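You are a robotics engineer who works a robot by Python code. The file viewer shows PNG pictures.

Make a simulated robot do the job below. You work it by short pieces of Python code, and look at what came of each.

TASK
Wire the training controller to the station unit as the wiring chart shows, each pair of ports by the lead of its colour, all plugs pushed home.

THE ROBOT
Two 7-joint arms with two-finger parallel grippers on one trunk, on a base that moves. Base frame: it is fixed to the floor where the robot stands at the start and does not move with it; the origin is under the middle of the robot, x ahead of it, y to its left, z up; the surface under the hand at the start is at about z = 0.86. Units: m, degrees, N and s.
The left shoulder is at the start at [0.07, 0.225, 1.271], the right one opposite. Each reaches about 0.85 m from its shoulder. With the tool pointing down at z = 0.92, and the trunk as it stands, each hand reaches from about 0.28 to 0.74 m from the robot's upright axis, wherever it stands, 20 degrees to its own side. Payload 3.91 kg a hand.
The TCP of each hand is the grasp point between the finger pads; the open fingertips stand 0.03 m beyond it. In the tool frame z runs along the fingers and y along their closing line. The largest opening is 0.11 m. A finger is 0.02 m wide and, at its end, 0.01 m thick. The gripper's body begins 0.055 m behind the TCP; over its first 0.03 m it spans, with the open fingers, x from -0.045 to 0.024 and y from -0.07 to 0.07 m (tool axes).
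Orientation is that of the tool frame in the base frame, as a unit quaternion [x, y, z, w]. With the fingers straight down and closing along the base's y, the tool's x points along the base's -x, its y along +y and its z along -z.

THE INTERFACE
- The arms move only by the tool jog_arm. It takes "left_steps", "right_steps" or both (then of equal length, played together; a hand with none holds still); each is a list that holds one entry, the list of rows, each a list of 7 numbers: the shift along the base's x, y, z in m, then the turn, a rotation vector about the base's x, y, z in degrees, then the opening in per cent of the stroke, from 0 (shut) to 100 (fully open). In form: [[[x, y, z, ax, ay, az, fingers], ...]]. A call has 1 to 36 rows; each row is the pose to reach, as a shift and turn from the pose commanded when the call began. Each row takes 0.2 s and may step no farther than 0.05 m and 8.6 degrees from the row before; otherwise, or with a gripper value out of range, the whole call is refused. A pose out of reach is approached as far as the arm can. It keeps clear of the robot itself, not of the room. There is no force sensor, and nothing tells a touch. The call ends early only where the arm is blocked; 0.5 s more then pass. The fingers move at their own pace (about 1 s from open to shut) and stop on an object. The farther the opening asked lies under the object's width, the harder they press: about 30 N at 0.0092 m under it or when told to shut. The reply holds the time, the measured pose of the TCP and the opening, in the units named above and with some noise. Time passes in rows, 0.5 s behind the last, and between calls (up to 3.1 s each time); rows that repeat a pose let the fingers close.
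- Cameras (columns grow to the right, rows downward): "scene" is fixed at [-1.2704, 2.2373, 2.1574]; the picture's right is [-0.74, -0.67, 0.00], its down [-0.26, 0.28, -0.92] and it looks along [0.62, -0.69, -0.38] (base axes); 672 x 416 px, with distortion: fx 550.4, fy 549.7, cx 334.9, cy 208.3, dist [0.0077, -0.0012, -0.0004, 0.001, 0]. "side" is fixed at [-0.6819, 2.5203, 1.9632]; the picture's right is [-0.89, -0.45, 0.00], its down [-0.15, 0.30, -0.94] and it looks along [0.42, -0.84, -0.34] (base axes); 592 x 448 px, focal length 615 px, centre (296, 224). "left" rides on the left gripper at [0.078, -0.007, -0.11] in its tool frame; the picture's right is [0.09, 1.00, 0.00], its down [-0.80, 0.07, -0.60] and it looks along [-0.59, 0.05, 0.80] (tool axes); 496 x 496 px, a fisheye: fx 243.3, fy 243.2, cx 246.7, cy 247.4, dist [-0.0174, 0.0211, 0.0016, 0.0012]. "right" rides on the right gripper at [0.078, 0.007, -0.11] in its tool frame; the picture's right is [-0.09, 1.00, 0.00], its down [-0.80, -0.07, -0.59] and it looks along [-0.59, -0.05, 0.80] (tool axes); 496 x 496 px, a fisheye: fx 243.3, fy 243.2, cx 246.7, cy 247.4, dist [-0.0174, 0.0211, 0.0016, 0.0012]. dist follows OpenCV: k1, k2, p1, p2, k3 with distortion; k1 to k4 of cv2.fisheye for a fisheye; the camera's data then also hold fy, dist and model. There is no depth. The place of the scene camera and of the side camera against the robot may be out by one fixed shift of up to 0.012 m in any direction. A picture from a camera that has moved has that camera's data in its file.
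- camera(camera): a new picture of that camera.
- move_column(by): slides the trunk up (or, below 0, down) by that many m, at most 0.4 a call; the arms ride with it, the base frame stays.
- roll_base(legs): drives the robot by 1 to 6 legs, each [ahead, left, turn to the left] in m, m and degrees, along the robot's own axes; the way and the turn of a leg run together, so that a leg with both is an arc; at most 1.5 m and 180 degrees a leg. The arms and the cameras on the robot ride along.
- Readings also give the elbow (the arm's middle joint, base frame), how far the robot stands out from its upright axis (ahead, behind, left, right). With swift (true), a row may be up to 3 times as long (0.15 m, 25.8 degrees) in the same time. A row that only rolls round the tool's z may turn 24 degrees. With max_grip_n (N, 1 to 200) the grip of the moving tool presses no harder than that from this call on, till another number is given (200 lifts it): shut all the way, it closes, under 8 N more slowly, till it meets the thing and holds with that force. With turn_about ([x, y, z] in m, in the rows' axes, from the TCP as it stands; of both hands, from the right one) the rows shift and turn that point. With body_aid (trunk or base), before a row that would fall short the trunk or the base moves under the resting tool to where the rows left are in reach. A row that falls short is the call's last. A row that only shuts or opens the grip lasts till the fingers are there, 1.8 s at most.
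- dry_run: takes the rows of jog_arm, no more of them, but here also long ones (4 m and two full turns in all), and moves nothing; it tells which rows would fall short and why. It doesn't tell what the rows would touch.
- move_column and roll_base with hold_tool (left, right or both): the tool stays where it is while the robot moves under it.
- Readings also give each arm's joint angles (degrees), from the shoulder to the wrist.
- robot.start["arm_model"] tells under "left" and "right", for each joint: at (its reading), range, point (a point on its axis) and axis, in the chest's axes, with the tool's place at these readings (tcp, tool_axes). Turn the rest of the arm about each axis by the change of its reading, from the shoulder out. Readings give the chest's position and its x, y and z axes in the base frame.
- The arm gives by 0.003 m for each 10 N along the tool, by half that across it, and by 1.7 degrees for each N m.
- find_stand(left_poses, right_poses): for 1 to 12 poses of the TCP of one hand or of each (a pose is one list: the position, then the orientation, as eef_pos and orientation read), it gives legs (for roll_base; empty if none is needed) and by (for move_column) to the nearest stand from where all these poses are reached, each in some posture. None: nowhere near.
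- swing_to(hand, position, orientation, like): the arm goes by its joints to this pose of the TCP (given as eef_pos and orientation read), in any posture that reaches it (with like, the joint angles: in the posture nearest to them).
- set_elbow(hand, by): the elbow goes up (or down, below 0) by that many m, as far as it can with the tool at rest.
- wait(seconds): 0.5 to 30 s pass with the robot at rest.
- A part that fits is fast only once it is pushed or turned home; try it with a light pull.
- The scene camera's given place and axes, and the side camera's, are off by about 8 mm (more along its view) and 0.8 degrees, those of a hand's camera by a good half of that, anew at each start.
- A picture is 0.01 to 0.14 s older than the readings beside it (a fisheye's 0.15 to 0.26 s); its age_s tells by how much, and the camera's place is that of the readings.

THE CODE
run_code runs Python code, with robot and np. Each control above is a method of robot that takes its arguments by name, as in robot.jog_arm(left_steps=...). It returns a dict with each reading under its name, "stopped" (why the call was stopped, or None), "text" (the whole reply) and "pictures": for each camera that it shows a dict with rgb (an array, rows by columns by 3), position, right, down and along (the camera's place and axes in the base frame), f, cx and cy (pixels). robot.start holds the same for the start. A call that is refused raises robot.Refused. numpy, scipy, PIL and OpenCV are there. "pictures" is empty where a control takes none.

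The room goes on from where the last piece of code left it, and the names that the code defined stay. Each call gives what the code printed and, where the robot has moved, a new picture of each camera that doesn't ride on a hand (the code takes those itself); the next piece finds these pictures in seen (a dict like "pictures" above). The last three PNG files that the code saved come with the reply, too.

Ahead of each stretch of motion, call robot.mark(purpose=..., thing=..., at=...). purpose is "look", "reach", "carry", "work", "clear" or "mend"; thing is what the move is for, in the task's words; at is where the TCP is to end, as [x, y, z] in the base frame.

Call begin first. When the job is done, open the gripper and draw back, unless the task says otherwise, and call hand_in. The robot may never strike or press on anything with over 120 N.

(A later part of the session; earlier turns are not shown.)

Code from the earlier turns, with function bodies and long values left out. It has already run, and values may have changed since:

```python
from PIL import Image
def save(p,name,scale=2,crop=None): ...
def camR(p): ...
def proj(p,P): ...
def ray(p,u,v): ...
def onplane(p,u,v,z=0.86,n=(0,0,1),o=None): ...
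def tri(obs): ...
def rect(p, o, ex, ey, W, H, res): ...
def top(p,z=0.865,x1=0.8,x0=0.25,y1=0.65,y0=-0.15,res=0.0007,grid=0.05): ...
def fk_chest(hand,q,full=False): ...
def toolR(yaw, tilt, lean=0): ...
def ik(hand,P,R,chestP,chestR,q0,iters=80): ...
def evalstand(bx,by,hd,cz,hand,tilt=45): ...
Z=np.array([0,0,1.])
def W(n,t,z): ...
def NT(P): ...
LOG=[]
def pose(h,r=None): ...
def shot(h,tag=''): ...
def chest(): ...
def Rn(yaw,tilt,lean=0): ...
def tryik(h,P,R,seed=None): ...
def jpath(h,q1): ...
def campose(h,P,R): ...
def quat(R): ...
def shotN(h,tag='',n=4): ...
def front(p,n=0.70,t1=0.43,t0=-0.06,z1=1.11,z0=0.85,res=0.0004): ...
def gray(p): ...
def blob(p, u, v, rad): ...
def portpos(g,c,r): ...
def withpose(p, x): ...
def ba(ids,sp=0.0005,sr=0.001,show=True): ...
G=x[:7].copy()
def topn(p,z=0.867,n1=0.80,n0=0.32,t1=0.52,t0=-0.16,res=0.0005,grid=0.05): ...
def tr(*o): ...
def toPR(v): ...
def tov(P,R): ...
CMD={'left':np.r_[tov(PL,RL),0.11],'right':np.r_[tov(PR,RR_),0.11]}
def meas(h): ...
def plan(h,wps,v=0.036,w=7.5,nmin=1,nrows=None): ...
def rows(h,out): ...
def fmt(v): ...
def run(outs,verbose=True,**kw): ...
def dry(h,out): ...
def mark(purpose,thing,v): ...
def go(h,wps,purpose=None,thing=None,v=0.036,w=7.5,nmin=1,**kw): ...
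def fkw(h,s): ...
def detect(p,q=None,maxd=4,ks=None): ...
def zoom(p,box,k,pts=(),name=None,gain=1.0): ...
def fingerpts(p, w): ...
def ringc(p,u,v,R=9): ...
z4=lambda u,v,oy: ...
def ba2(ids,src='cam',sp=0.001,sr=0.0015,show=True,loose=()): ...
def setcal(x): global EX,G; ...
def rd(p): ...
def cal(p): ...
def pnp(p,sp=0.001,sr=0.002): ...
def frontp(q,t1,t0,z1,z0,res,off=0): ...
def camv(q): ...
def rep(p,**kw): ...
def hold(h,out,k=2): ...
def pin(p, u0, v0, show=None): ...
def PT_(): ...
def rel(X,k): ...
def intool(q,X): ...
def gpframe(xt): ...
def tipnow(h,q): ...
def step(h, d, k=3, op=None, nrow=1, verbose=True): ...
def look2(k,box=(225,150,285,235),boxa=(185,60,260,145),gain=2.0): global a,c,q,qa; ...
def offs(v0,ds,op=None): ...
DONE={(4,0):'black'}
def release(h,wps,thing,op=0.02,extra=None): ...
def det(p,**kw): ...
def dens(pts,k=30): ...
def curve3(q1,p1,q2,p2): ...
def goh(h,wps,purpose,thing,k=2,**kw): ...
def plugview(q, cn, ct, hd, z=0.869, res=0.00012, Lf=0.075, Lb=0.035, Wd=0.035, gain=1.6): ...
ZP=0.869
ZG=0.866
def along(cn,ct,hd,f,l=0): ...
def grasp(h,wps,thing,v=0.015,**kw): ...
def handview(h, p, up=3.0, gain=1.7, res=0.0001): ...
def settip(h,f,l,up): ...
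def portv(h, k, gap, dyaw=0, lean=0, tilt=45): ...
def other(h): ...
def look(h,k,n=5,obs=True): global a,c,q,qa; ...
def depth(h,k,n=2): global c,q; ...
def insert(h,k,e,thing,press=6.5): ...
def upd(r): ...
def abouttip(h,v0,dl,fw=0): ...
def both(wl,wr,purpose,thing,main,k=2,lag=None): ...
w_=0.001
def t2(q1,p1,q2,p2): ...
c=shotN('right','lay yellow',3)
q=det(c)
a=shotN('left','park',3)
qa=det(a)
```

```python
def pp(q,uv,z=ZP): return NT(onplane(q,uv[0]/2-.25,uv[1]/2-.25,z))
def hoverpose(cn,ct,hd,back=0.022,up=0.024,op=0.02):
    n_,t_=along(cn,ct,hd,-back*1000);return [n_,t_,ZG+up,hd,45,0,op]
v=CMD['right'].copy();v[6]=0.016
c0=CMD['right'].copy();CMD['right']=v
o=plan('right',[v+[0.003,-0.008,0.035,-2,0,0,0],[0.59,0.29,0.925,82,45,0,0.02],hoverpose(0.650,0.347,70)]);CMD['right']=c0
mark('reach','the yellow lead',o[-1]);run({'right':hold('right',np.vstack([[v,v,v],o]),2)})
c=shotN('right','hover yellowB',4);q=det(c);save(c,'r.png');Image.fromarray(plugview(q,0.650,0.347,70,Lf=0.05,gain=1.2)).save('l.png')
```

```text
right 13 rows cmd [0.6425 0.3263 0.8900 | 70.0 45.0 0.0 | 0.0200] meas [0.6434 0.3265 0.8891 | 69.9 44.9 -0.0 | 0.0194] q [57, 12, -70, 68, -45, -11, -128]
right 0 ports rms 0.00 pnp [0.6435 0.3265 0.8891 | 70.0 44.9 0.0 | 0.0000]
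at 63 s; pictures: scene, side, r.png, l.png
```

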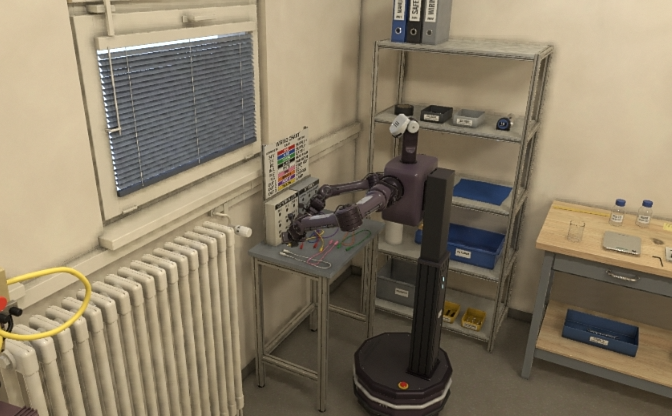

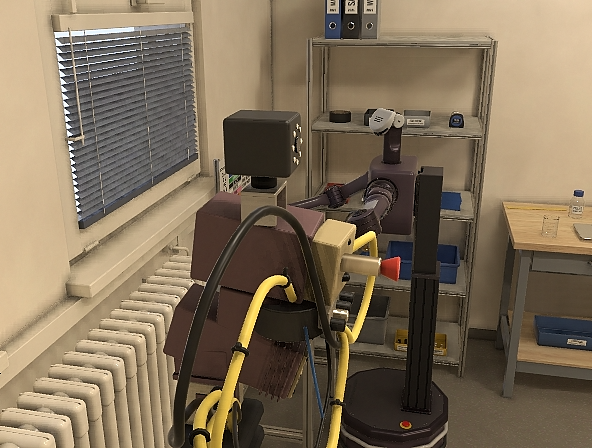

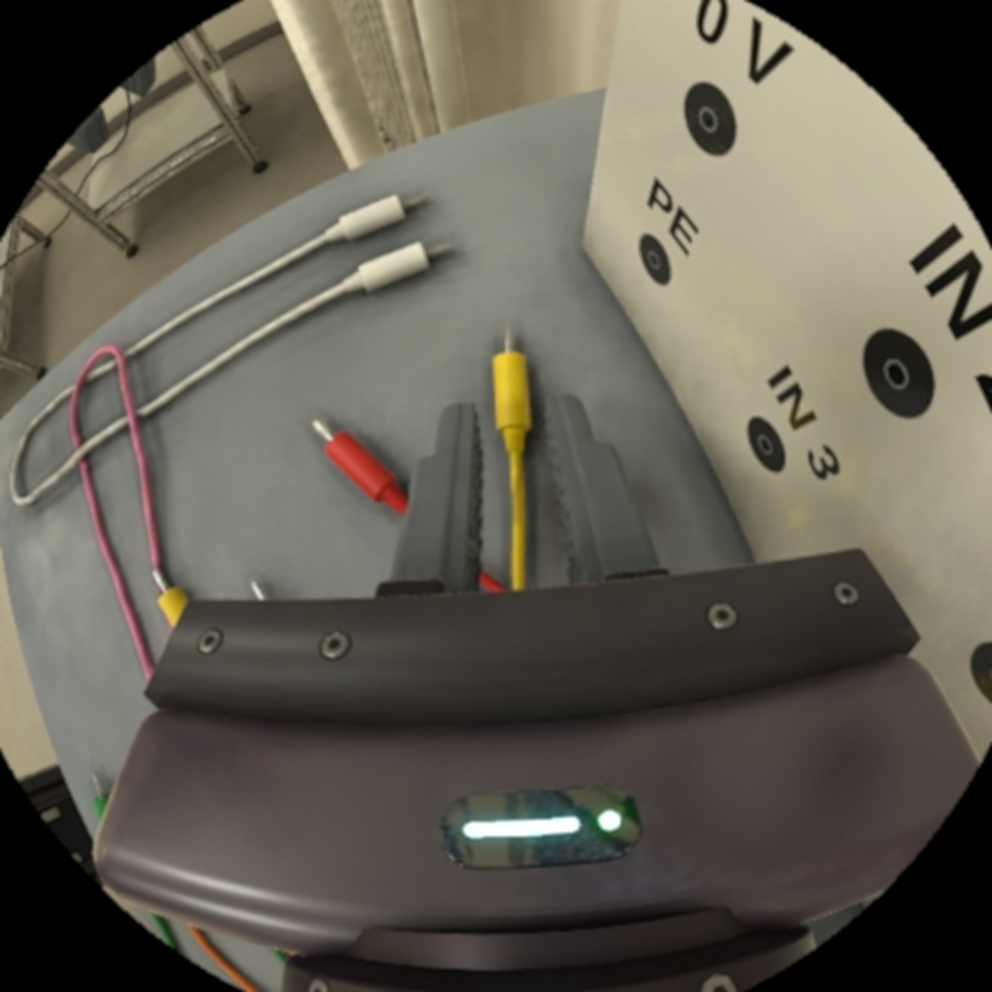

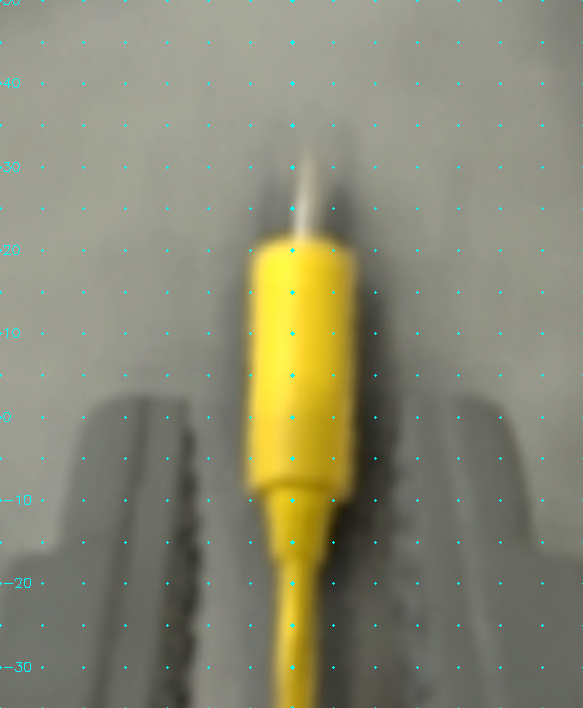

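```python
def locate(p,skip=()):
    q=None
    for md in(11,3):
        detect(p,q=q,maxd=md)
        for k in list(DONE)+list(skip): p['obs'].pop(k,0)
        q=pnp(p,0.002,0.003)
    while len(p['obs'])>3:
        r={k:np.linalg.norm(proj(q,portpos(G,*k))-u) for k,u in p['obs'].items()};k=max(r,key=r.get)
        if r[k]<0.45: break
        del p['obs'][k];q=pnp(p,0.002,0.003)
    return q
def det(p,skip=()):
    q=locate(p,skip);print(p['hand'],len(p['obs']),'ports rms %.2f'%q['rms'],'pnp',fmt(camv(q)));return q
q=det(c)
ids=[p['id'] for p in LOG if p['tag'] in('pile','chart') and len(p.get('obs',{}))>=4]+[16,17,30,31,35,36,45]+[p['id'] for p in LOG[47:] if len(p.get('obs',{}))>=3]
print([(i,LOG[i]['tag'],LOG[i]['hand'],len(LOG[i]['obs'])) for i in ids])
x=ba2(ids,'read')
Image.fromarray(plugview(q,0.650,0.347,70,Lf=0.05,gain=1.2)).save('l.png')
```

```text
right 4 ports rms 0.06 pnp [0.6428 0.3284 0.8892 | 69.9 45.0 0.0 | 0.0000]
[(6, 'chart', 'left', 9), (7, 'pile', 'right', 18), (16, 'pre NEAR', 'right', 8), (17, 'obs NEAR', 'left', 9), (30, 'over', 'left', 8), (31, 'over', 'right', 6), (35, 'obs', 'right', 5), (36, 'ins', 'left', 4), (45, 'over', 'left', 14), (47, 'hover yellow', 'right', 4), (48, 'park', 'left', 9), (49, 'pinch yellow', 'right', 3), (51, 'park', 'left', 9), (53, 'park', 'left', 9), (54, 'hover yellowB', 'right', 4)]
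read cost 47.5
G [0.7128 0.1791 0.9066 0.0683 0.0601 0.0258 0.0125] [0.4 0.3 1.  0.1 0.1 0.1 0.9]
L [-0.0015 -0.0062  0.0002 -0.0074  0.0024 -0.0044] [0.2 0.4 1.1 0.9 0.9 0.9]
R [-0.0065 -0.0007  0.0094 -0.0116  0.0015  0.0094] [0.1 0.4 1.  1.1 0.9 0.9]
E [ 0.0252 -0.0666  0.025   0.0455  0.0018  0.0001] [1.4 1.1 0.7 1.2 0.6 0.8]
6 9 rms 0.08 [-0.2 -0.2  0.9 -0.  -0.7  0.1]
7 18 rms 0.09 [ 0.7  0.7  0.9 -1.2 -0.1  0.3]
16 8 rms 0.09 [-0.3 -0.2 -0.3  0.1 -0.  -0.3]
17 9 rms 0.05 [-0.2 -0.1 -0.3  0.9  0.1 -0.5]
30 8 rms 0.05 [ 0.9 -0.7 -0.1  0.   0.5  0. ]
31 6 rms 0.06 [ 0.   0.3 -1.2  1.3 -0.6 -0.4]
35 5 rms 0.04 [ 0.  -0.8 -0.7  0.6  0.4  0.3]
36 4 rms 0.06 [-0.9  2.1 -0.6 -0.6 -0.4  0.3]
45 14 rms 0.06 [ 4.8 -2.   2.1 -1.1 -0.6  1.3]
47 4 rms 0.06 [ 0.3 -0.4  0.7 -0.  -0.1  0.4]
48 9 rms 0.09 [-1.1  1.1 -0.   0.2  0.4 -0.6]
49 3 rms 0.03 [ 0.1 -1.  -0.3  0.1  0.2 -0. ]
51 9 rms 0.05 [-0.1  0.8  0.2 -0.6  0.2 -0.5]
53 9 rms 0.05 [ 0.   0.6  0.1 -0.6  0.2 -0.3]
54 4 rms 0.04 [-0.1 -0.2 -0.2  0.3  0.1  0.2]
[ 0.2 -0.1 -0.2  0.5 -0.4  0.3  0.2 -0.3 -0.2 -0.9  0.6 -0.7  0.8 -0.6
  0.1 -0.8 -0.3  0.  -0.1 -0.1  0.2  0.  -0.4 -0.3  0.3  0.5  1.   1.5
  0.6 -0.6 -0.1  2.5]
at 63 s; pictures: l.png
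```

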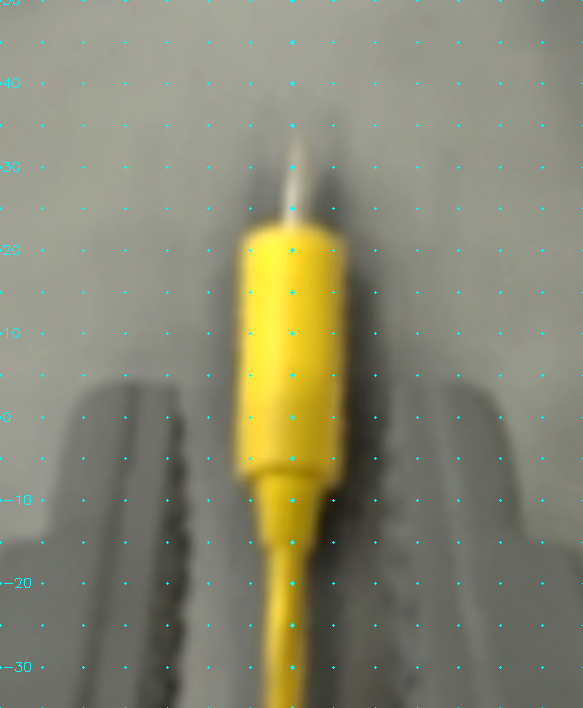

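```python
def target(h,q,cn,ct,hd,f,l,dh=0,op=0.02,z=None):
    # grasp pose from a plugview: f = pin tip's mark, l = sideways mark of the body; the arm's own offset is taken out
    n_,t_=along(cn,ct,hd,f-33,l);b=camv(q)-CMD[h]
    return np.array([n_-0.7*b[0],t_-0.7*b[1],ZG if z is None else z,hd+dh,45,0,op])
def down(v,back=5,up=8):
    n1,t1=along(v[0],v[1],v[3],-back);return [[n1,t1,v[2]+up/1000,*v[3:]],v]
v=target('right',q,0.650,0.347,70,35,0.2,-1.5)
setcal(x);ZP=0.8679
c,q=grasp('right',down(v),'the yellow lead')
up=(ZP-camv(q)[2])*1000;print('up',up)
Image.fromarray(handview('right',c,up,gain=1.3)).save('l.png')
```

```text
right 6 rows cmd [0.6503 0.3475 0.8660 | 68.5 45.0 0.0 | 0.0000] meas [0.6506 0.3469 0.8657 | 68.6 44.7 0.2 | 0.0106] q [57, 7, -72, 60, -42, -10, -130]
right 3 ports rms 0.04 pnp [0.6517 0.3477 0.8655 | 68.6 44.7 0.2 | 0.0000]
up 2.411925214396482
at 64 s; pictures: scene, side, l.png
```

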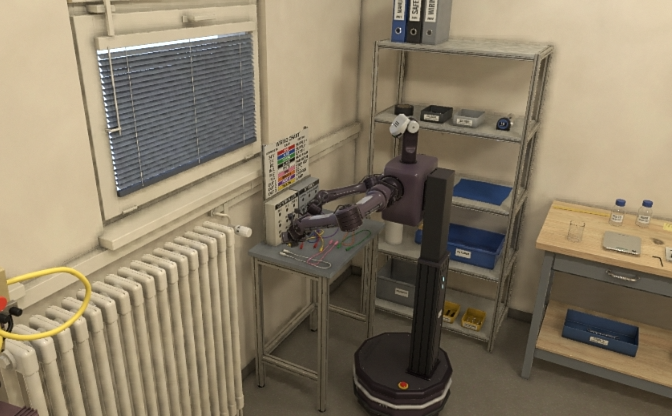

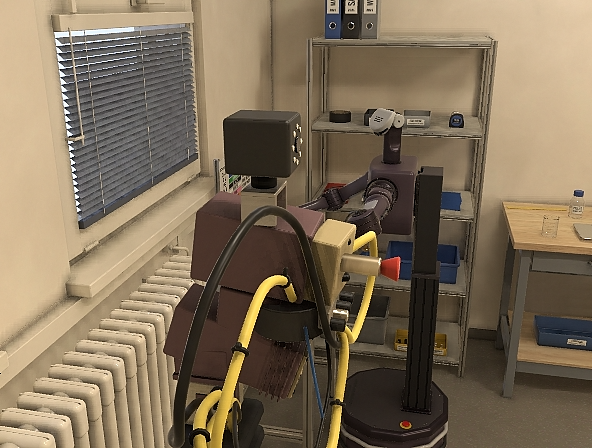

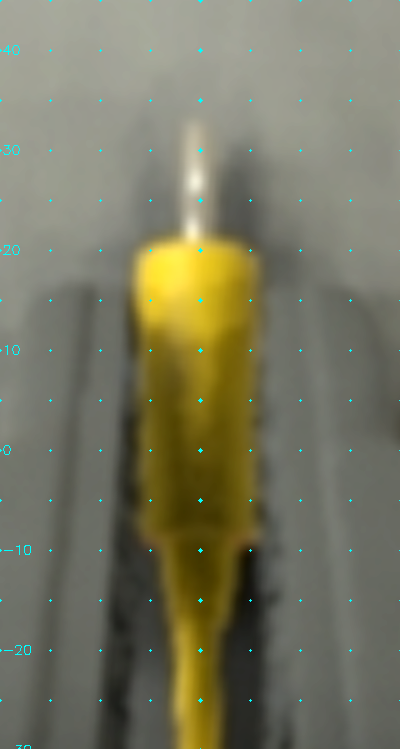

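```python
def look(h,k,n=5,obs=True):
    global c,a,q,qa
    c=shotN(h,'ins',n);q=locate(c,[k]);Xt=tipnow(h,q);e=rel(Xt,k);print('tip',e,fmt(camv(q)),len(c['obs']),'ports rms %.2f'%q['rms'])
    u0=int(proj(q,Xt)[0]);A=zoom(c,(u0-30,160,u0+30,250),10,proj(q,[portpos(G,*k),Xt]),gain=1.5)
    if obs:
        a=shotN(other(h),'obs',n);qa=locate(a,[k]);u,v=np.round(proj(qa,portpos(G,*k))).astype(int);u=int(np.clip(u,45,450));v=int(np.clip(v,45,450))
        d=Rn(*camv(q)[3:6])@toolR(0,45).T@[1,0,0]
        B=zoom(a,(u-45,v-45,u+45,v+45),10,proj(qa,[portpos(G,*k),Xt,Xt-0.0145*d,Xt-0.052*d,Xt-0.06*d]),gain=1.5);A=np.hstack([A,B])
        print('obs box',u-45,v-45,len(a['obs']),'ports rms %.2f'%qa['rms'],'1 mm up = px',np.round(10*(proj(qa,Xt+0.001*Z)-proj(qa,Xt)),1))
    Image.fromarray(A).save('r.png');return e
def depth(h,k,n=2):
    global c,q
    c=shotN(h,'ins',n);q=locate(c,[k]);e=rel(tipnow(h,q),k);print('  tip',e,len(c['obs']),'ports rms %.2f'%q['rms'],'tilt %.1f'%camv(q)[4]);return e
def carry(h,k,wps,thing,lean=0,dyaw=0,v=0.028,gap=0.004,rise=0.003,obs=True):
    pv=portv(h,k,gap,dyaw=dyaw,lean=lean,tilt=45.2)
    o=plan(h,wps+[pv+[-0.02,0,rise,0,0,0,0],pv],v=v)
    t=dry(h,np.vstack([o,offs(pv,[(15,0,0),(34,0,0)])]))
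    if 'every row' not in t: print(t);return None
    mark('carry',thing,o[-1]);run({h:hold(h,o,2)});e=look(h,k,obs=obs);save(c,'l.png');return e
settip('right',33.0,0.35,up)
e=carry('right',(2,0),[[0.645,0.338,0.897,62,45,0,0],[0.632,0.285,0.918,30,45,0,0]],'the yellow lead to OUT 3',dyaw=-0.4)
```

```text
right 14 rows cmd [0.6752 0.2255 0.9040 | 0.3 45.2 0.0 | 0.0000] meas [0.6753 0.2241 0.9033 | 0.3 45.1 -0.3 | 0.0106] q [48, 14, -69, 84, -23, -71, -90]
tip [-3.52 -0.02 -0.59] [0.6756 0.2255 0.9036 | 0.4 45.0 -0.2 | 0.0000] 7 ports rms 0.08
obs box 268 20 8 ports rms 0.04 1 mm up = px [ 1.7 -4.9]
at 67 s; pictures: scene, side, r.png, l.png
```

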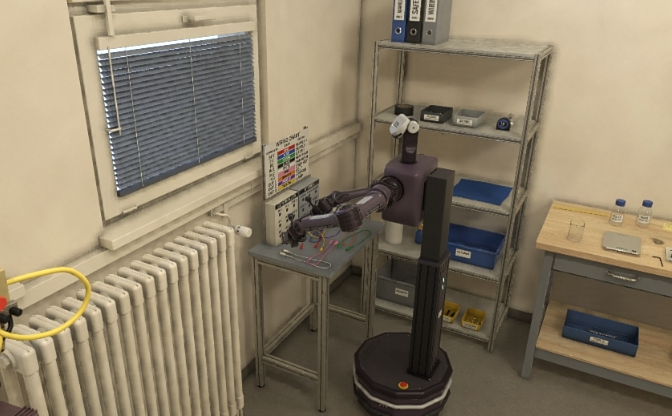

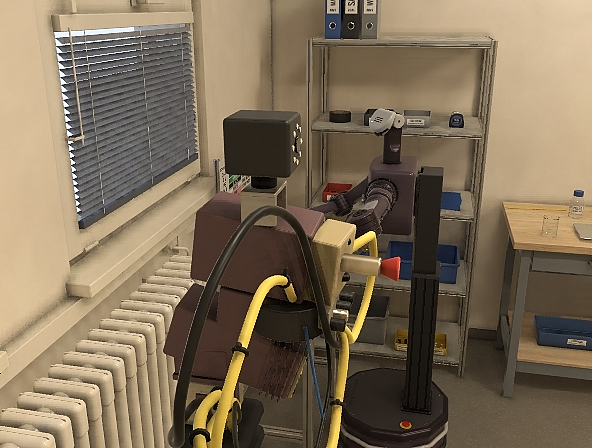

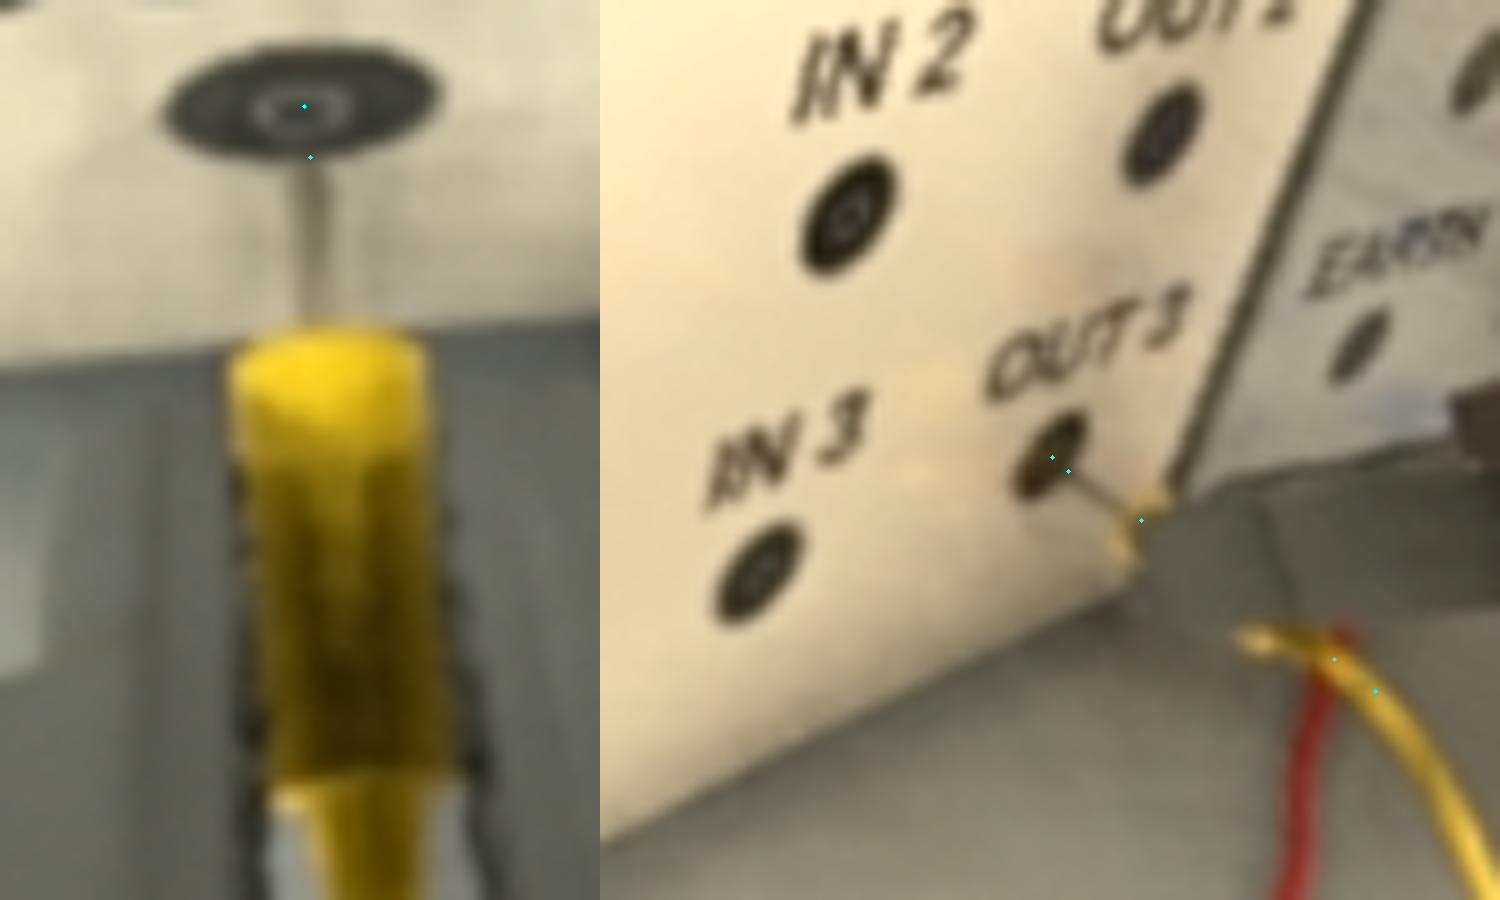

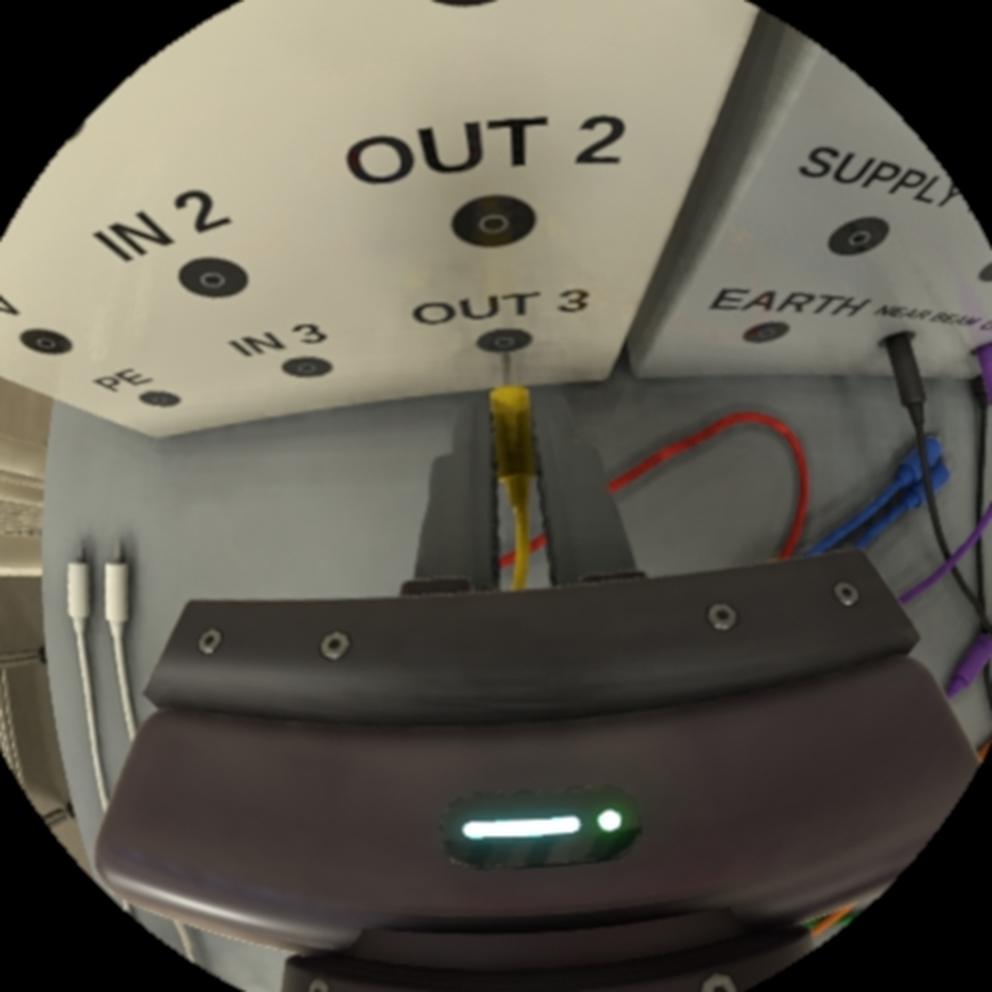

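```python
ok=insert('right',(2,0),e,'the yellow lead into OUT 3')
def closeup(p,name='r.png'): zoom(p,(200,140,310,260),8,name=name,gain=1.5)
closeup(c)
```

```text
right 5 rows cmd [0.6857 0.2257 0.9046 | 0.3 45.2 0.0 | 0.0000] meas [0.6844 0.2247 0.9057 | 0.4 45.1 -0.4 | 0.0106] q [48, 13, -68, 82, -21, -70, -93]
  tip [3.94 0.05 0.51] 7 ports rms 0.09 tilt 45.0
right 5 rows cmd [0.6995 0.2259 0.9046 | 0.3 45.2 0.0 | 0.0000] meas [0.6925 0.2266 0.9049 | 0.4 44.7 -0.5 | 0.0106] q [48, 11, -67, 79, -22, -69, -93]
  tip [14.15  0.21  0.39] 7 ports rms 0.10 tilt 44.6
right 3 rows cmd [0.6910 0.2258 0.9046 | 0.3 45.2 0.0 | 0.0000] meas [0.6925 0.2266 0.9047 | 0.3 45.5 -0.3 | 0.0106] q [48, 12, -68, 81, -21, -69, -93]
  tip [14.1   0.17  0.48] 7 ports rms 0.10 tilt 45.2
holds
at 70 s; pictures: scene, side, r.png
```

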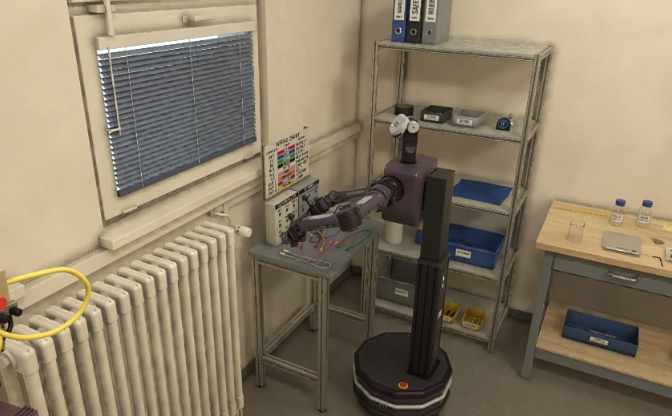

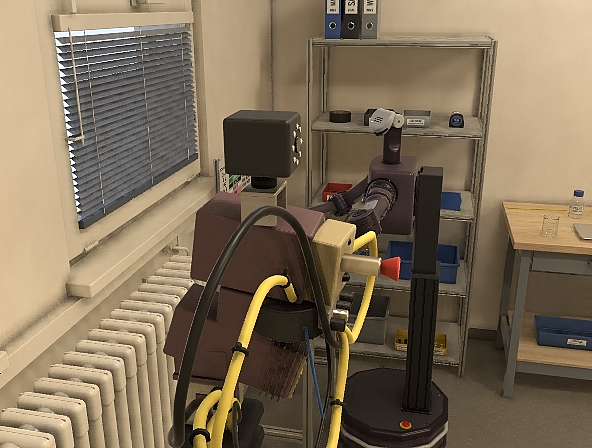

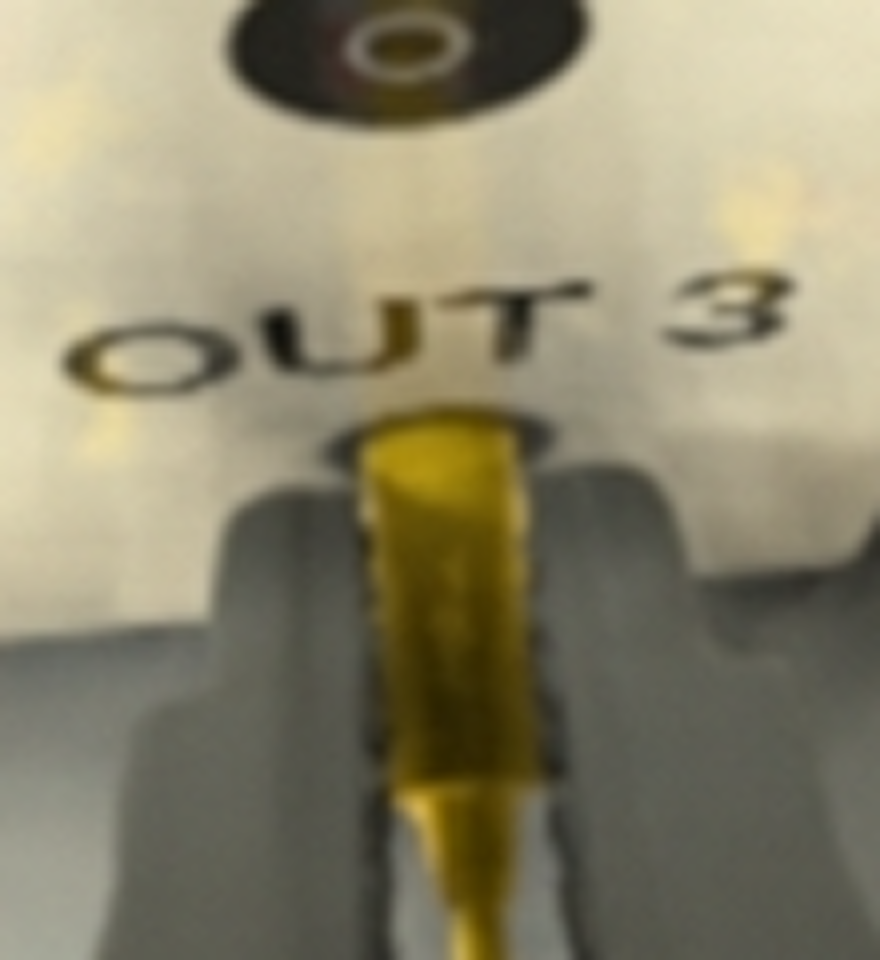

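```python
DONE[(2,0)]='yellow'
c=shotN('right','over',8);q=det(c);a=shotN('left','over',8);qa=det(a)
zoom(c,(380,150,496,330),7,name='r.png',gain=1.5);zoom(a,(300,30,440,200),7,name='l.png',gain=1.6)
Image.fromarray(topn(q,z=ZP,t1=0.16,t0=-0.08,n1=0.73,n0=0.55,res=0.0002,grid=0.02)).save('s.png')
```

```text
right 7 ports rms 0.10 pnp [0.6933 0.2259 0.9045 | 0.3 45.2 -0.2 | 0.0000]
left 7 ports rms 0.06 pnp [0.5646 0.4993 0.9596 | -45.3 50.6 -0.3 | 0.0000]
at 70 s; pictures: r.png, l.png, s.png
```

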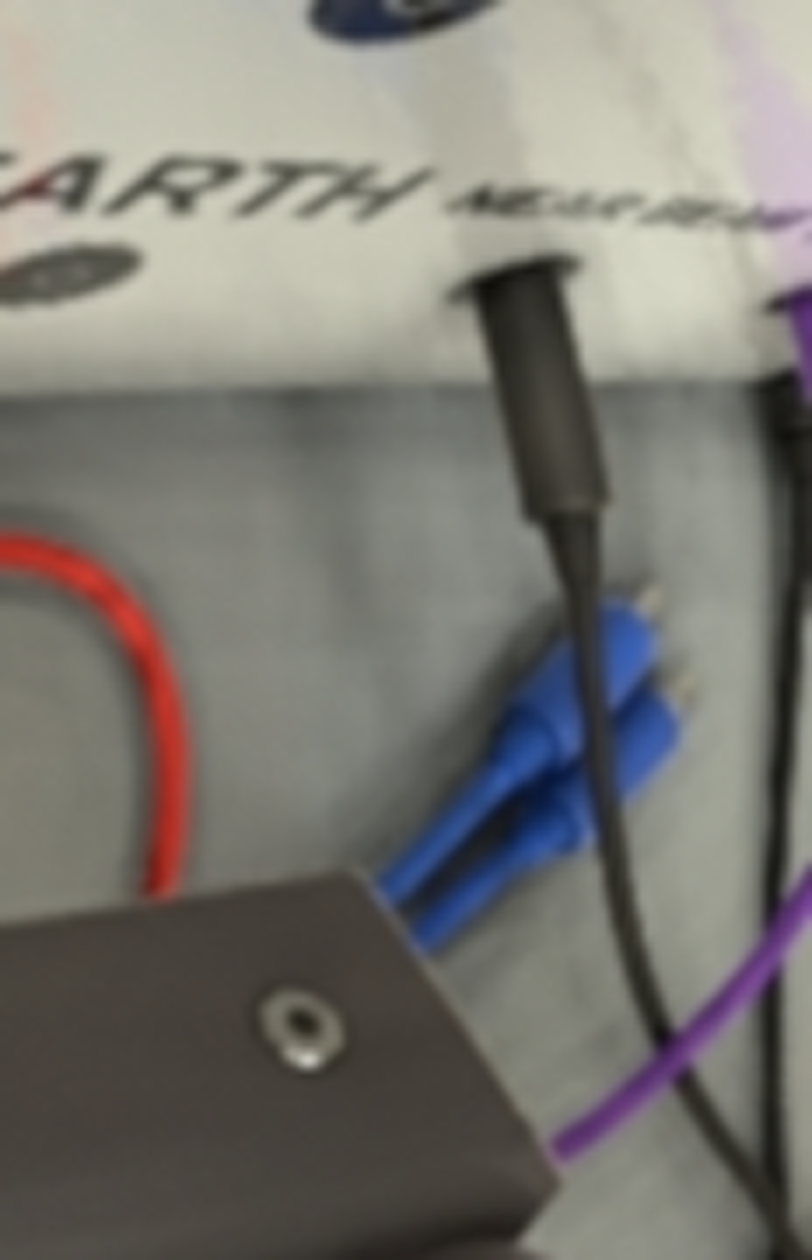

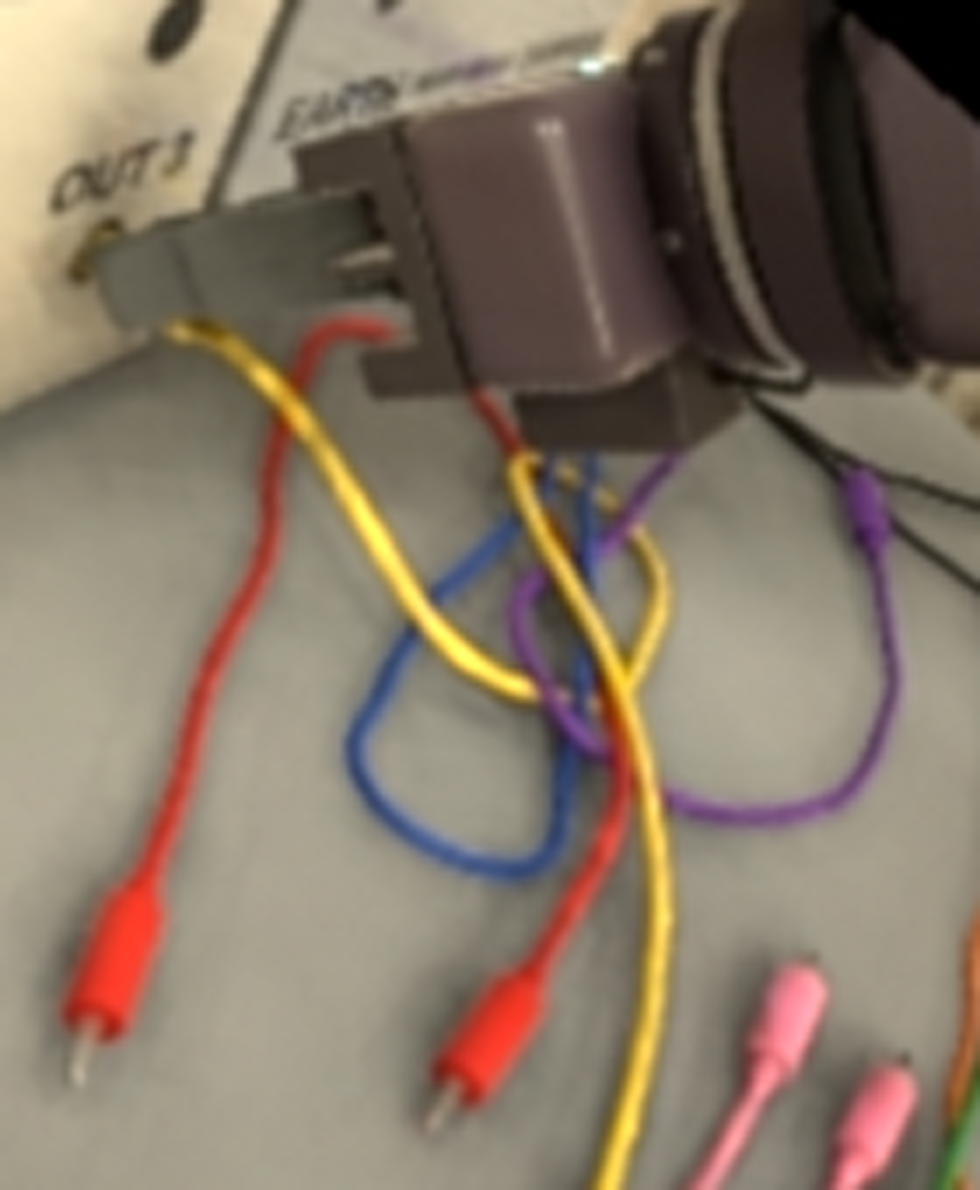

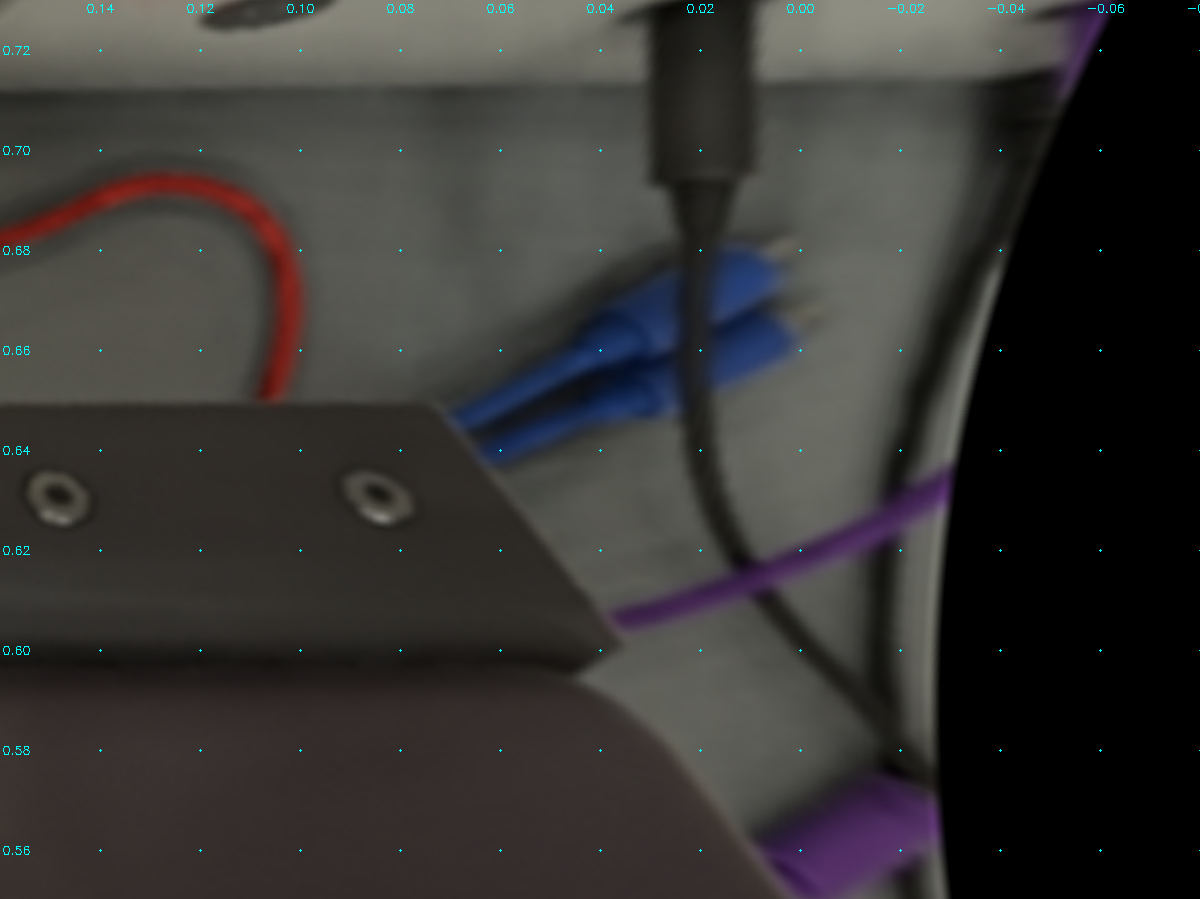

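```python
PARKR=[0.60,-0.125,0.94,55,52,0,0.02];PARKL=[0.56,0.50,0.96,-45,50,0,0.02]
def runboth(oL,oR,k=2):
    for h,o in(('left',oL),('right',oR)):
        t=dry(h,o)
        if 'every row' not in t: print(h,t);return None
    n=max(len(oL),len(oR))+k
    return run({'left':hold('left',oL,n-len(oL)),'right':hold('right',oR,n-len(oR))})
oR=release('right',[[0.615,0.10,0.975,18,47,0,0.02],[0.595,-0.04,0.97,42,50,0,0.02],PARKR],'yellow')
oL=plan('left',[[0.575,0.34,0.975,-55,47,0,0.02],[0.605,0.18,0.955,-64,45,0,0.022],[0.622,0.112,0.905,-65,45,0,0.022]])
oL=np.vstack([[CMD['left']]*7,oL]);print(len(oL),len(oR))
for i in range(0,len(oL),2): print(np.round(oL[i][:4],2),np.round(oR[min(i,len(oR)-1)][:4],2))
mark('reach','the blue lead',oL[-1]);runboth(oL,oR)
a=shotN('left','hover blue',4);qa=det(a);c=shotN('right','park',4);q=det(c);save(a,'l.png');save(c,'r.png')
Image.fromarray(plugview(qa,0.637,0.078,-65,z=0.866,Lf=0.09,Lb=0.05,Wd=0.06,res=0.00015)).save('s.png')
```

```text
21 17
[  0.56   0.5    0.96 -45.3 ] [0.69 0.23 0.9  0.32]
[  0.56   0.5    0.96 -45.3 ] [0.69 0.23 0.9  0.32]
[  0.56   0.5    0.96 -45.3 ] [0.66 0.22 0.94 0.89]
[  0.56   0.5    0.96 -45.3 ] [0.63 0.17 0.97 8.32]
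[  0.57   0.45   0.97 -48.24] [ 0.62  0.1   0.97 17.5 ]
[  0.57   0.39   0.97 -52.22] [ 0.6   0.04  0.97 28.53]
[  0.58   0.32   0.97 -56.13] [ 6.000e-01 -3.000e-02  9.700e-01  4.017e+01]
[  0.59   0.26   0.97 -60.37] [ 0.6  -0.09  0.95 50.32]
[  0.6    0.19   0.96 -63.65] [ 0.6  -0.12  0.94 55.  ]
[  0.62   0.14   0.93 -64.82] [ 0.6  -0.12  0.94 55.  ]
[  0.62   0.11   0.9  -65.  ] [ 0.6  -0.12  0.94 55.  ]
left left hand would fall short: row 16, 17, 18, 19, 20, 21 (row 16: the arm would meet the other arm; short by 0.033 m and 2.0 degrees; the last pose is in reach with the trunk moved by 0.15 m; with body_aid the robot looks for a place from which the rows are in reach)
left 7 ports rms 0.07 pnp [0.5646 0.4993 0.9596 | -45.3 50.6 -0.3 | 0.0000]
right 7 ports rms 0.10 pnp [0.6933 0.2259 0.9045 | 0.3 45.2 -0.2 | 0.0000]
at 70 s; pictures: scene, side, l.png, r.png, s.png
```

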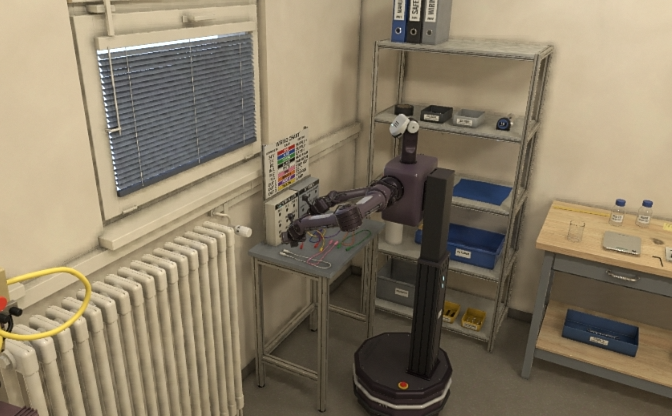

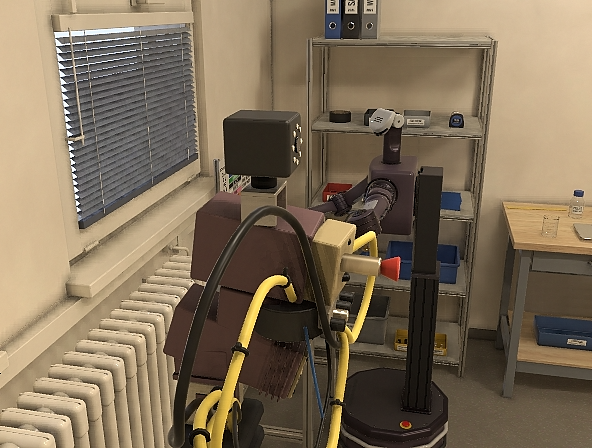

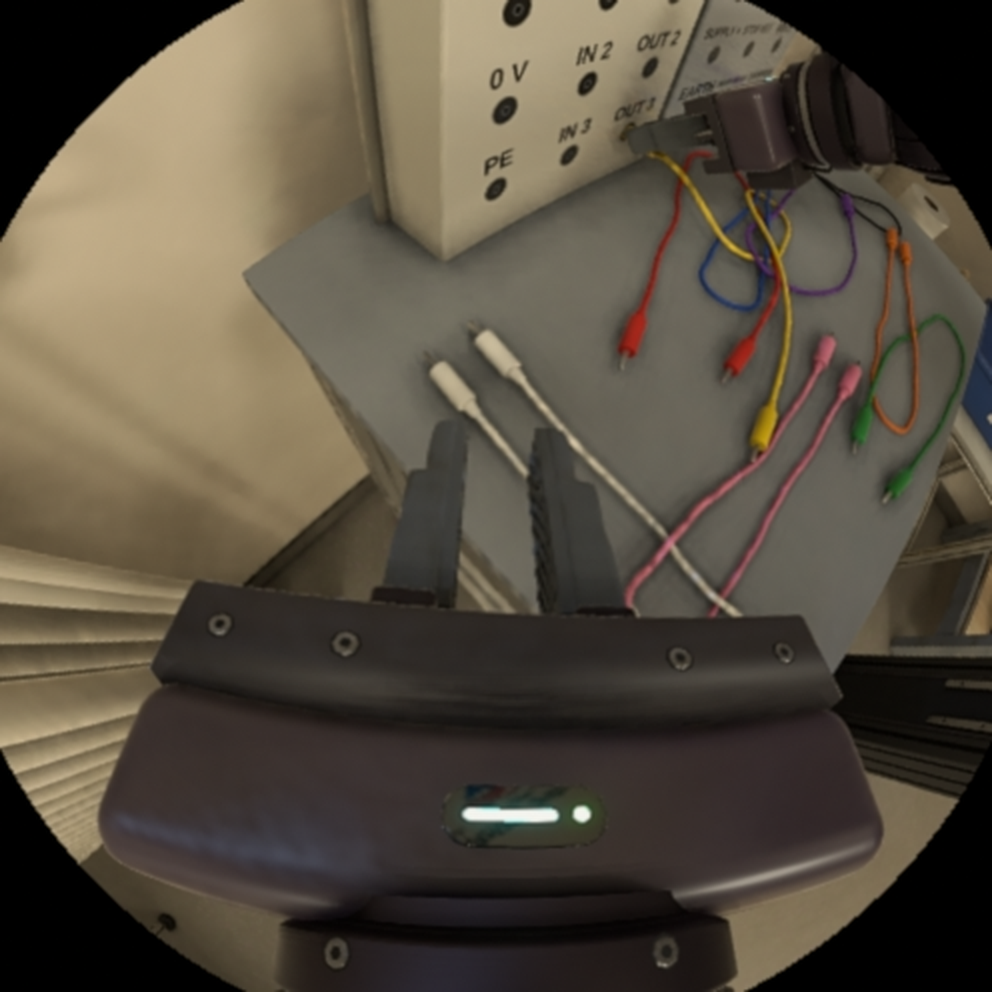

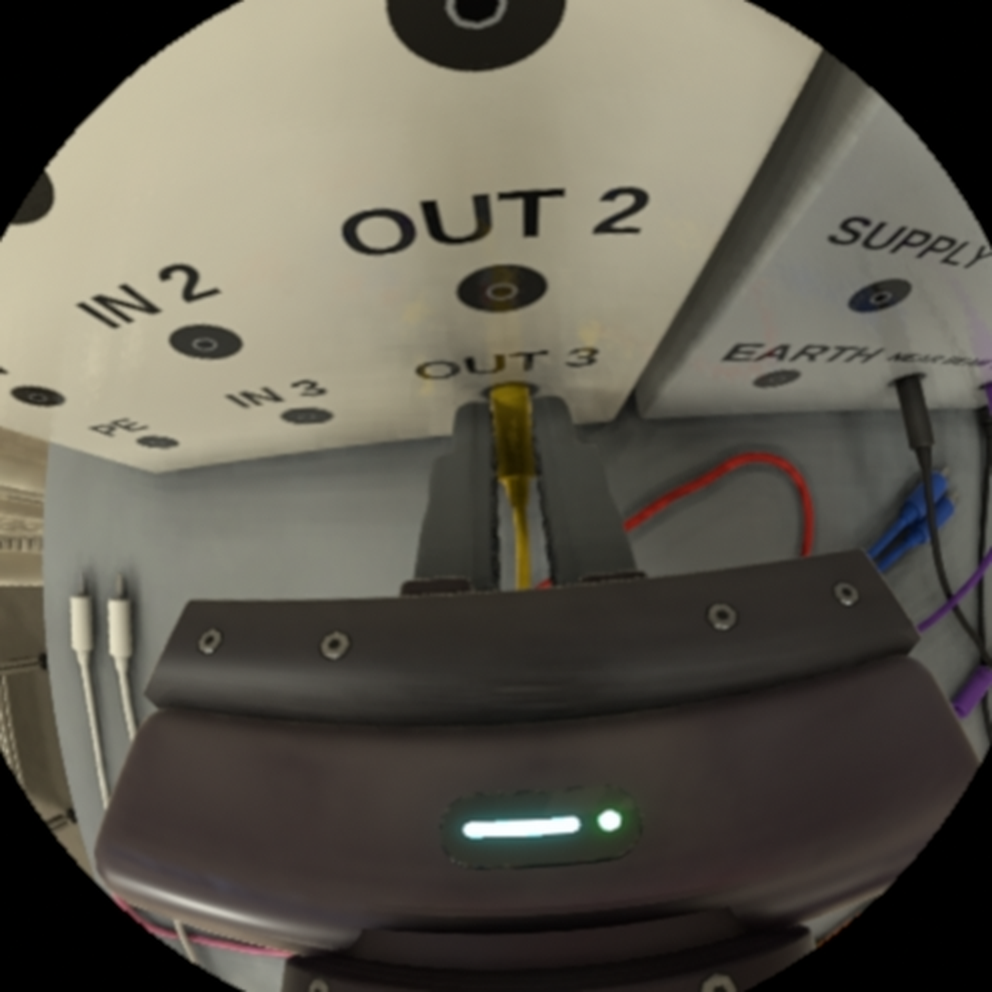

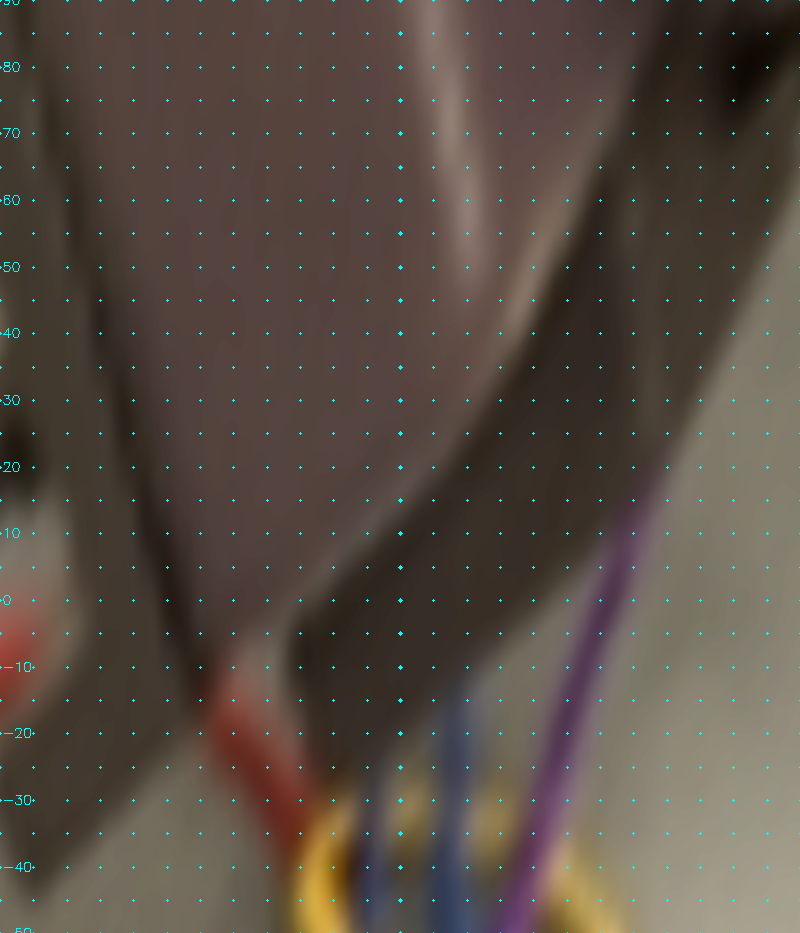

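```python
def runboth(oL,oR,k=2):
    n=max(len(oL),len(oR))+k;oL=hold('left',oL,n-len(oL));oR=hold('right',oR,n-len(oR))
    t=robot.dry_run(left_steps=rows('left',oL),right_steps=rows('right',oR))['text']
    if 'short' in t: print(t);return None
    return run({'left':oL,'right':oR})
oL=plan('left',[[0.575,0.34,0.975,-55,47,0,0.02],[0.60,0.20,0.96,-64,45,0,0.022],[0.612,0.135,0.925,-65,45,0,0.022]])
oL=np.vstack([[CMD['left']]*7,oL])
mark('reach','the blue lead',oL[-1]);r=runboth(oL,oR)
if r:
    a=shotN('left','hover blue',5);qa=det(a);c=shotN('right','park',5);q=det(c);save(a,'l.png');zoom(c,(60,30,280,230),6,name='r.png',gain=1.5)
    Image.fromarray(plugview(qa,0.637,0.078,-65,z=0.866,Lf=0.09,Lb=0.05,Wd=0.06,res=0.00015)).save('s.png')
```

```text
left 22 rows cmd [0.6120 0.1350 0.9250 | -65.0 45.0 0.0 | 0.0220] meas [0.6121 0.1340 0.9248 | -65.1 44.9 0.0 | 0.0217] q [47, 28, -57, 91, -53, -19, -124]
right 22 rows cmd [0.6000 -0.1250 0.9400 | 55.0 52.0 0.0 | 0.0200] meas [0.6006 -0.1263 0.9371 | 55.0 52.0 0.0 | 0.0197] q [14, 66, -18, 91, -54, 18, -140]
left 7 ports rms 0.04 pnp [0.6116 0.1323 0.9249 | -64.9 44.8 -0.0 | 0.0000]
right 4 ports rms 0.01 pnp [0.6020 -0.1276 0.9385 | 55.1 52.0 0.0 | 0.0000]
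at 75 s; pictures: scene, side, l.png, r.png, s.png
```

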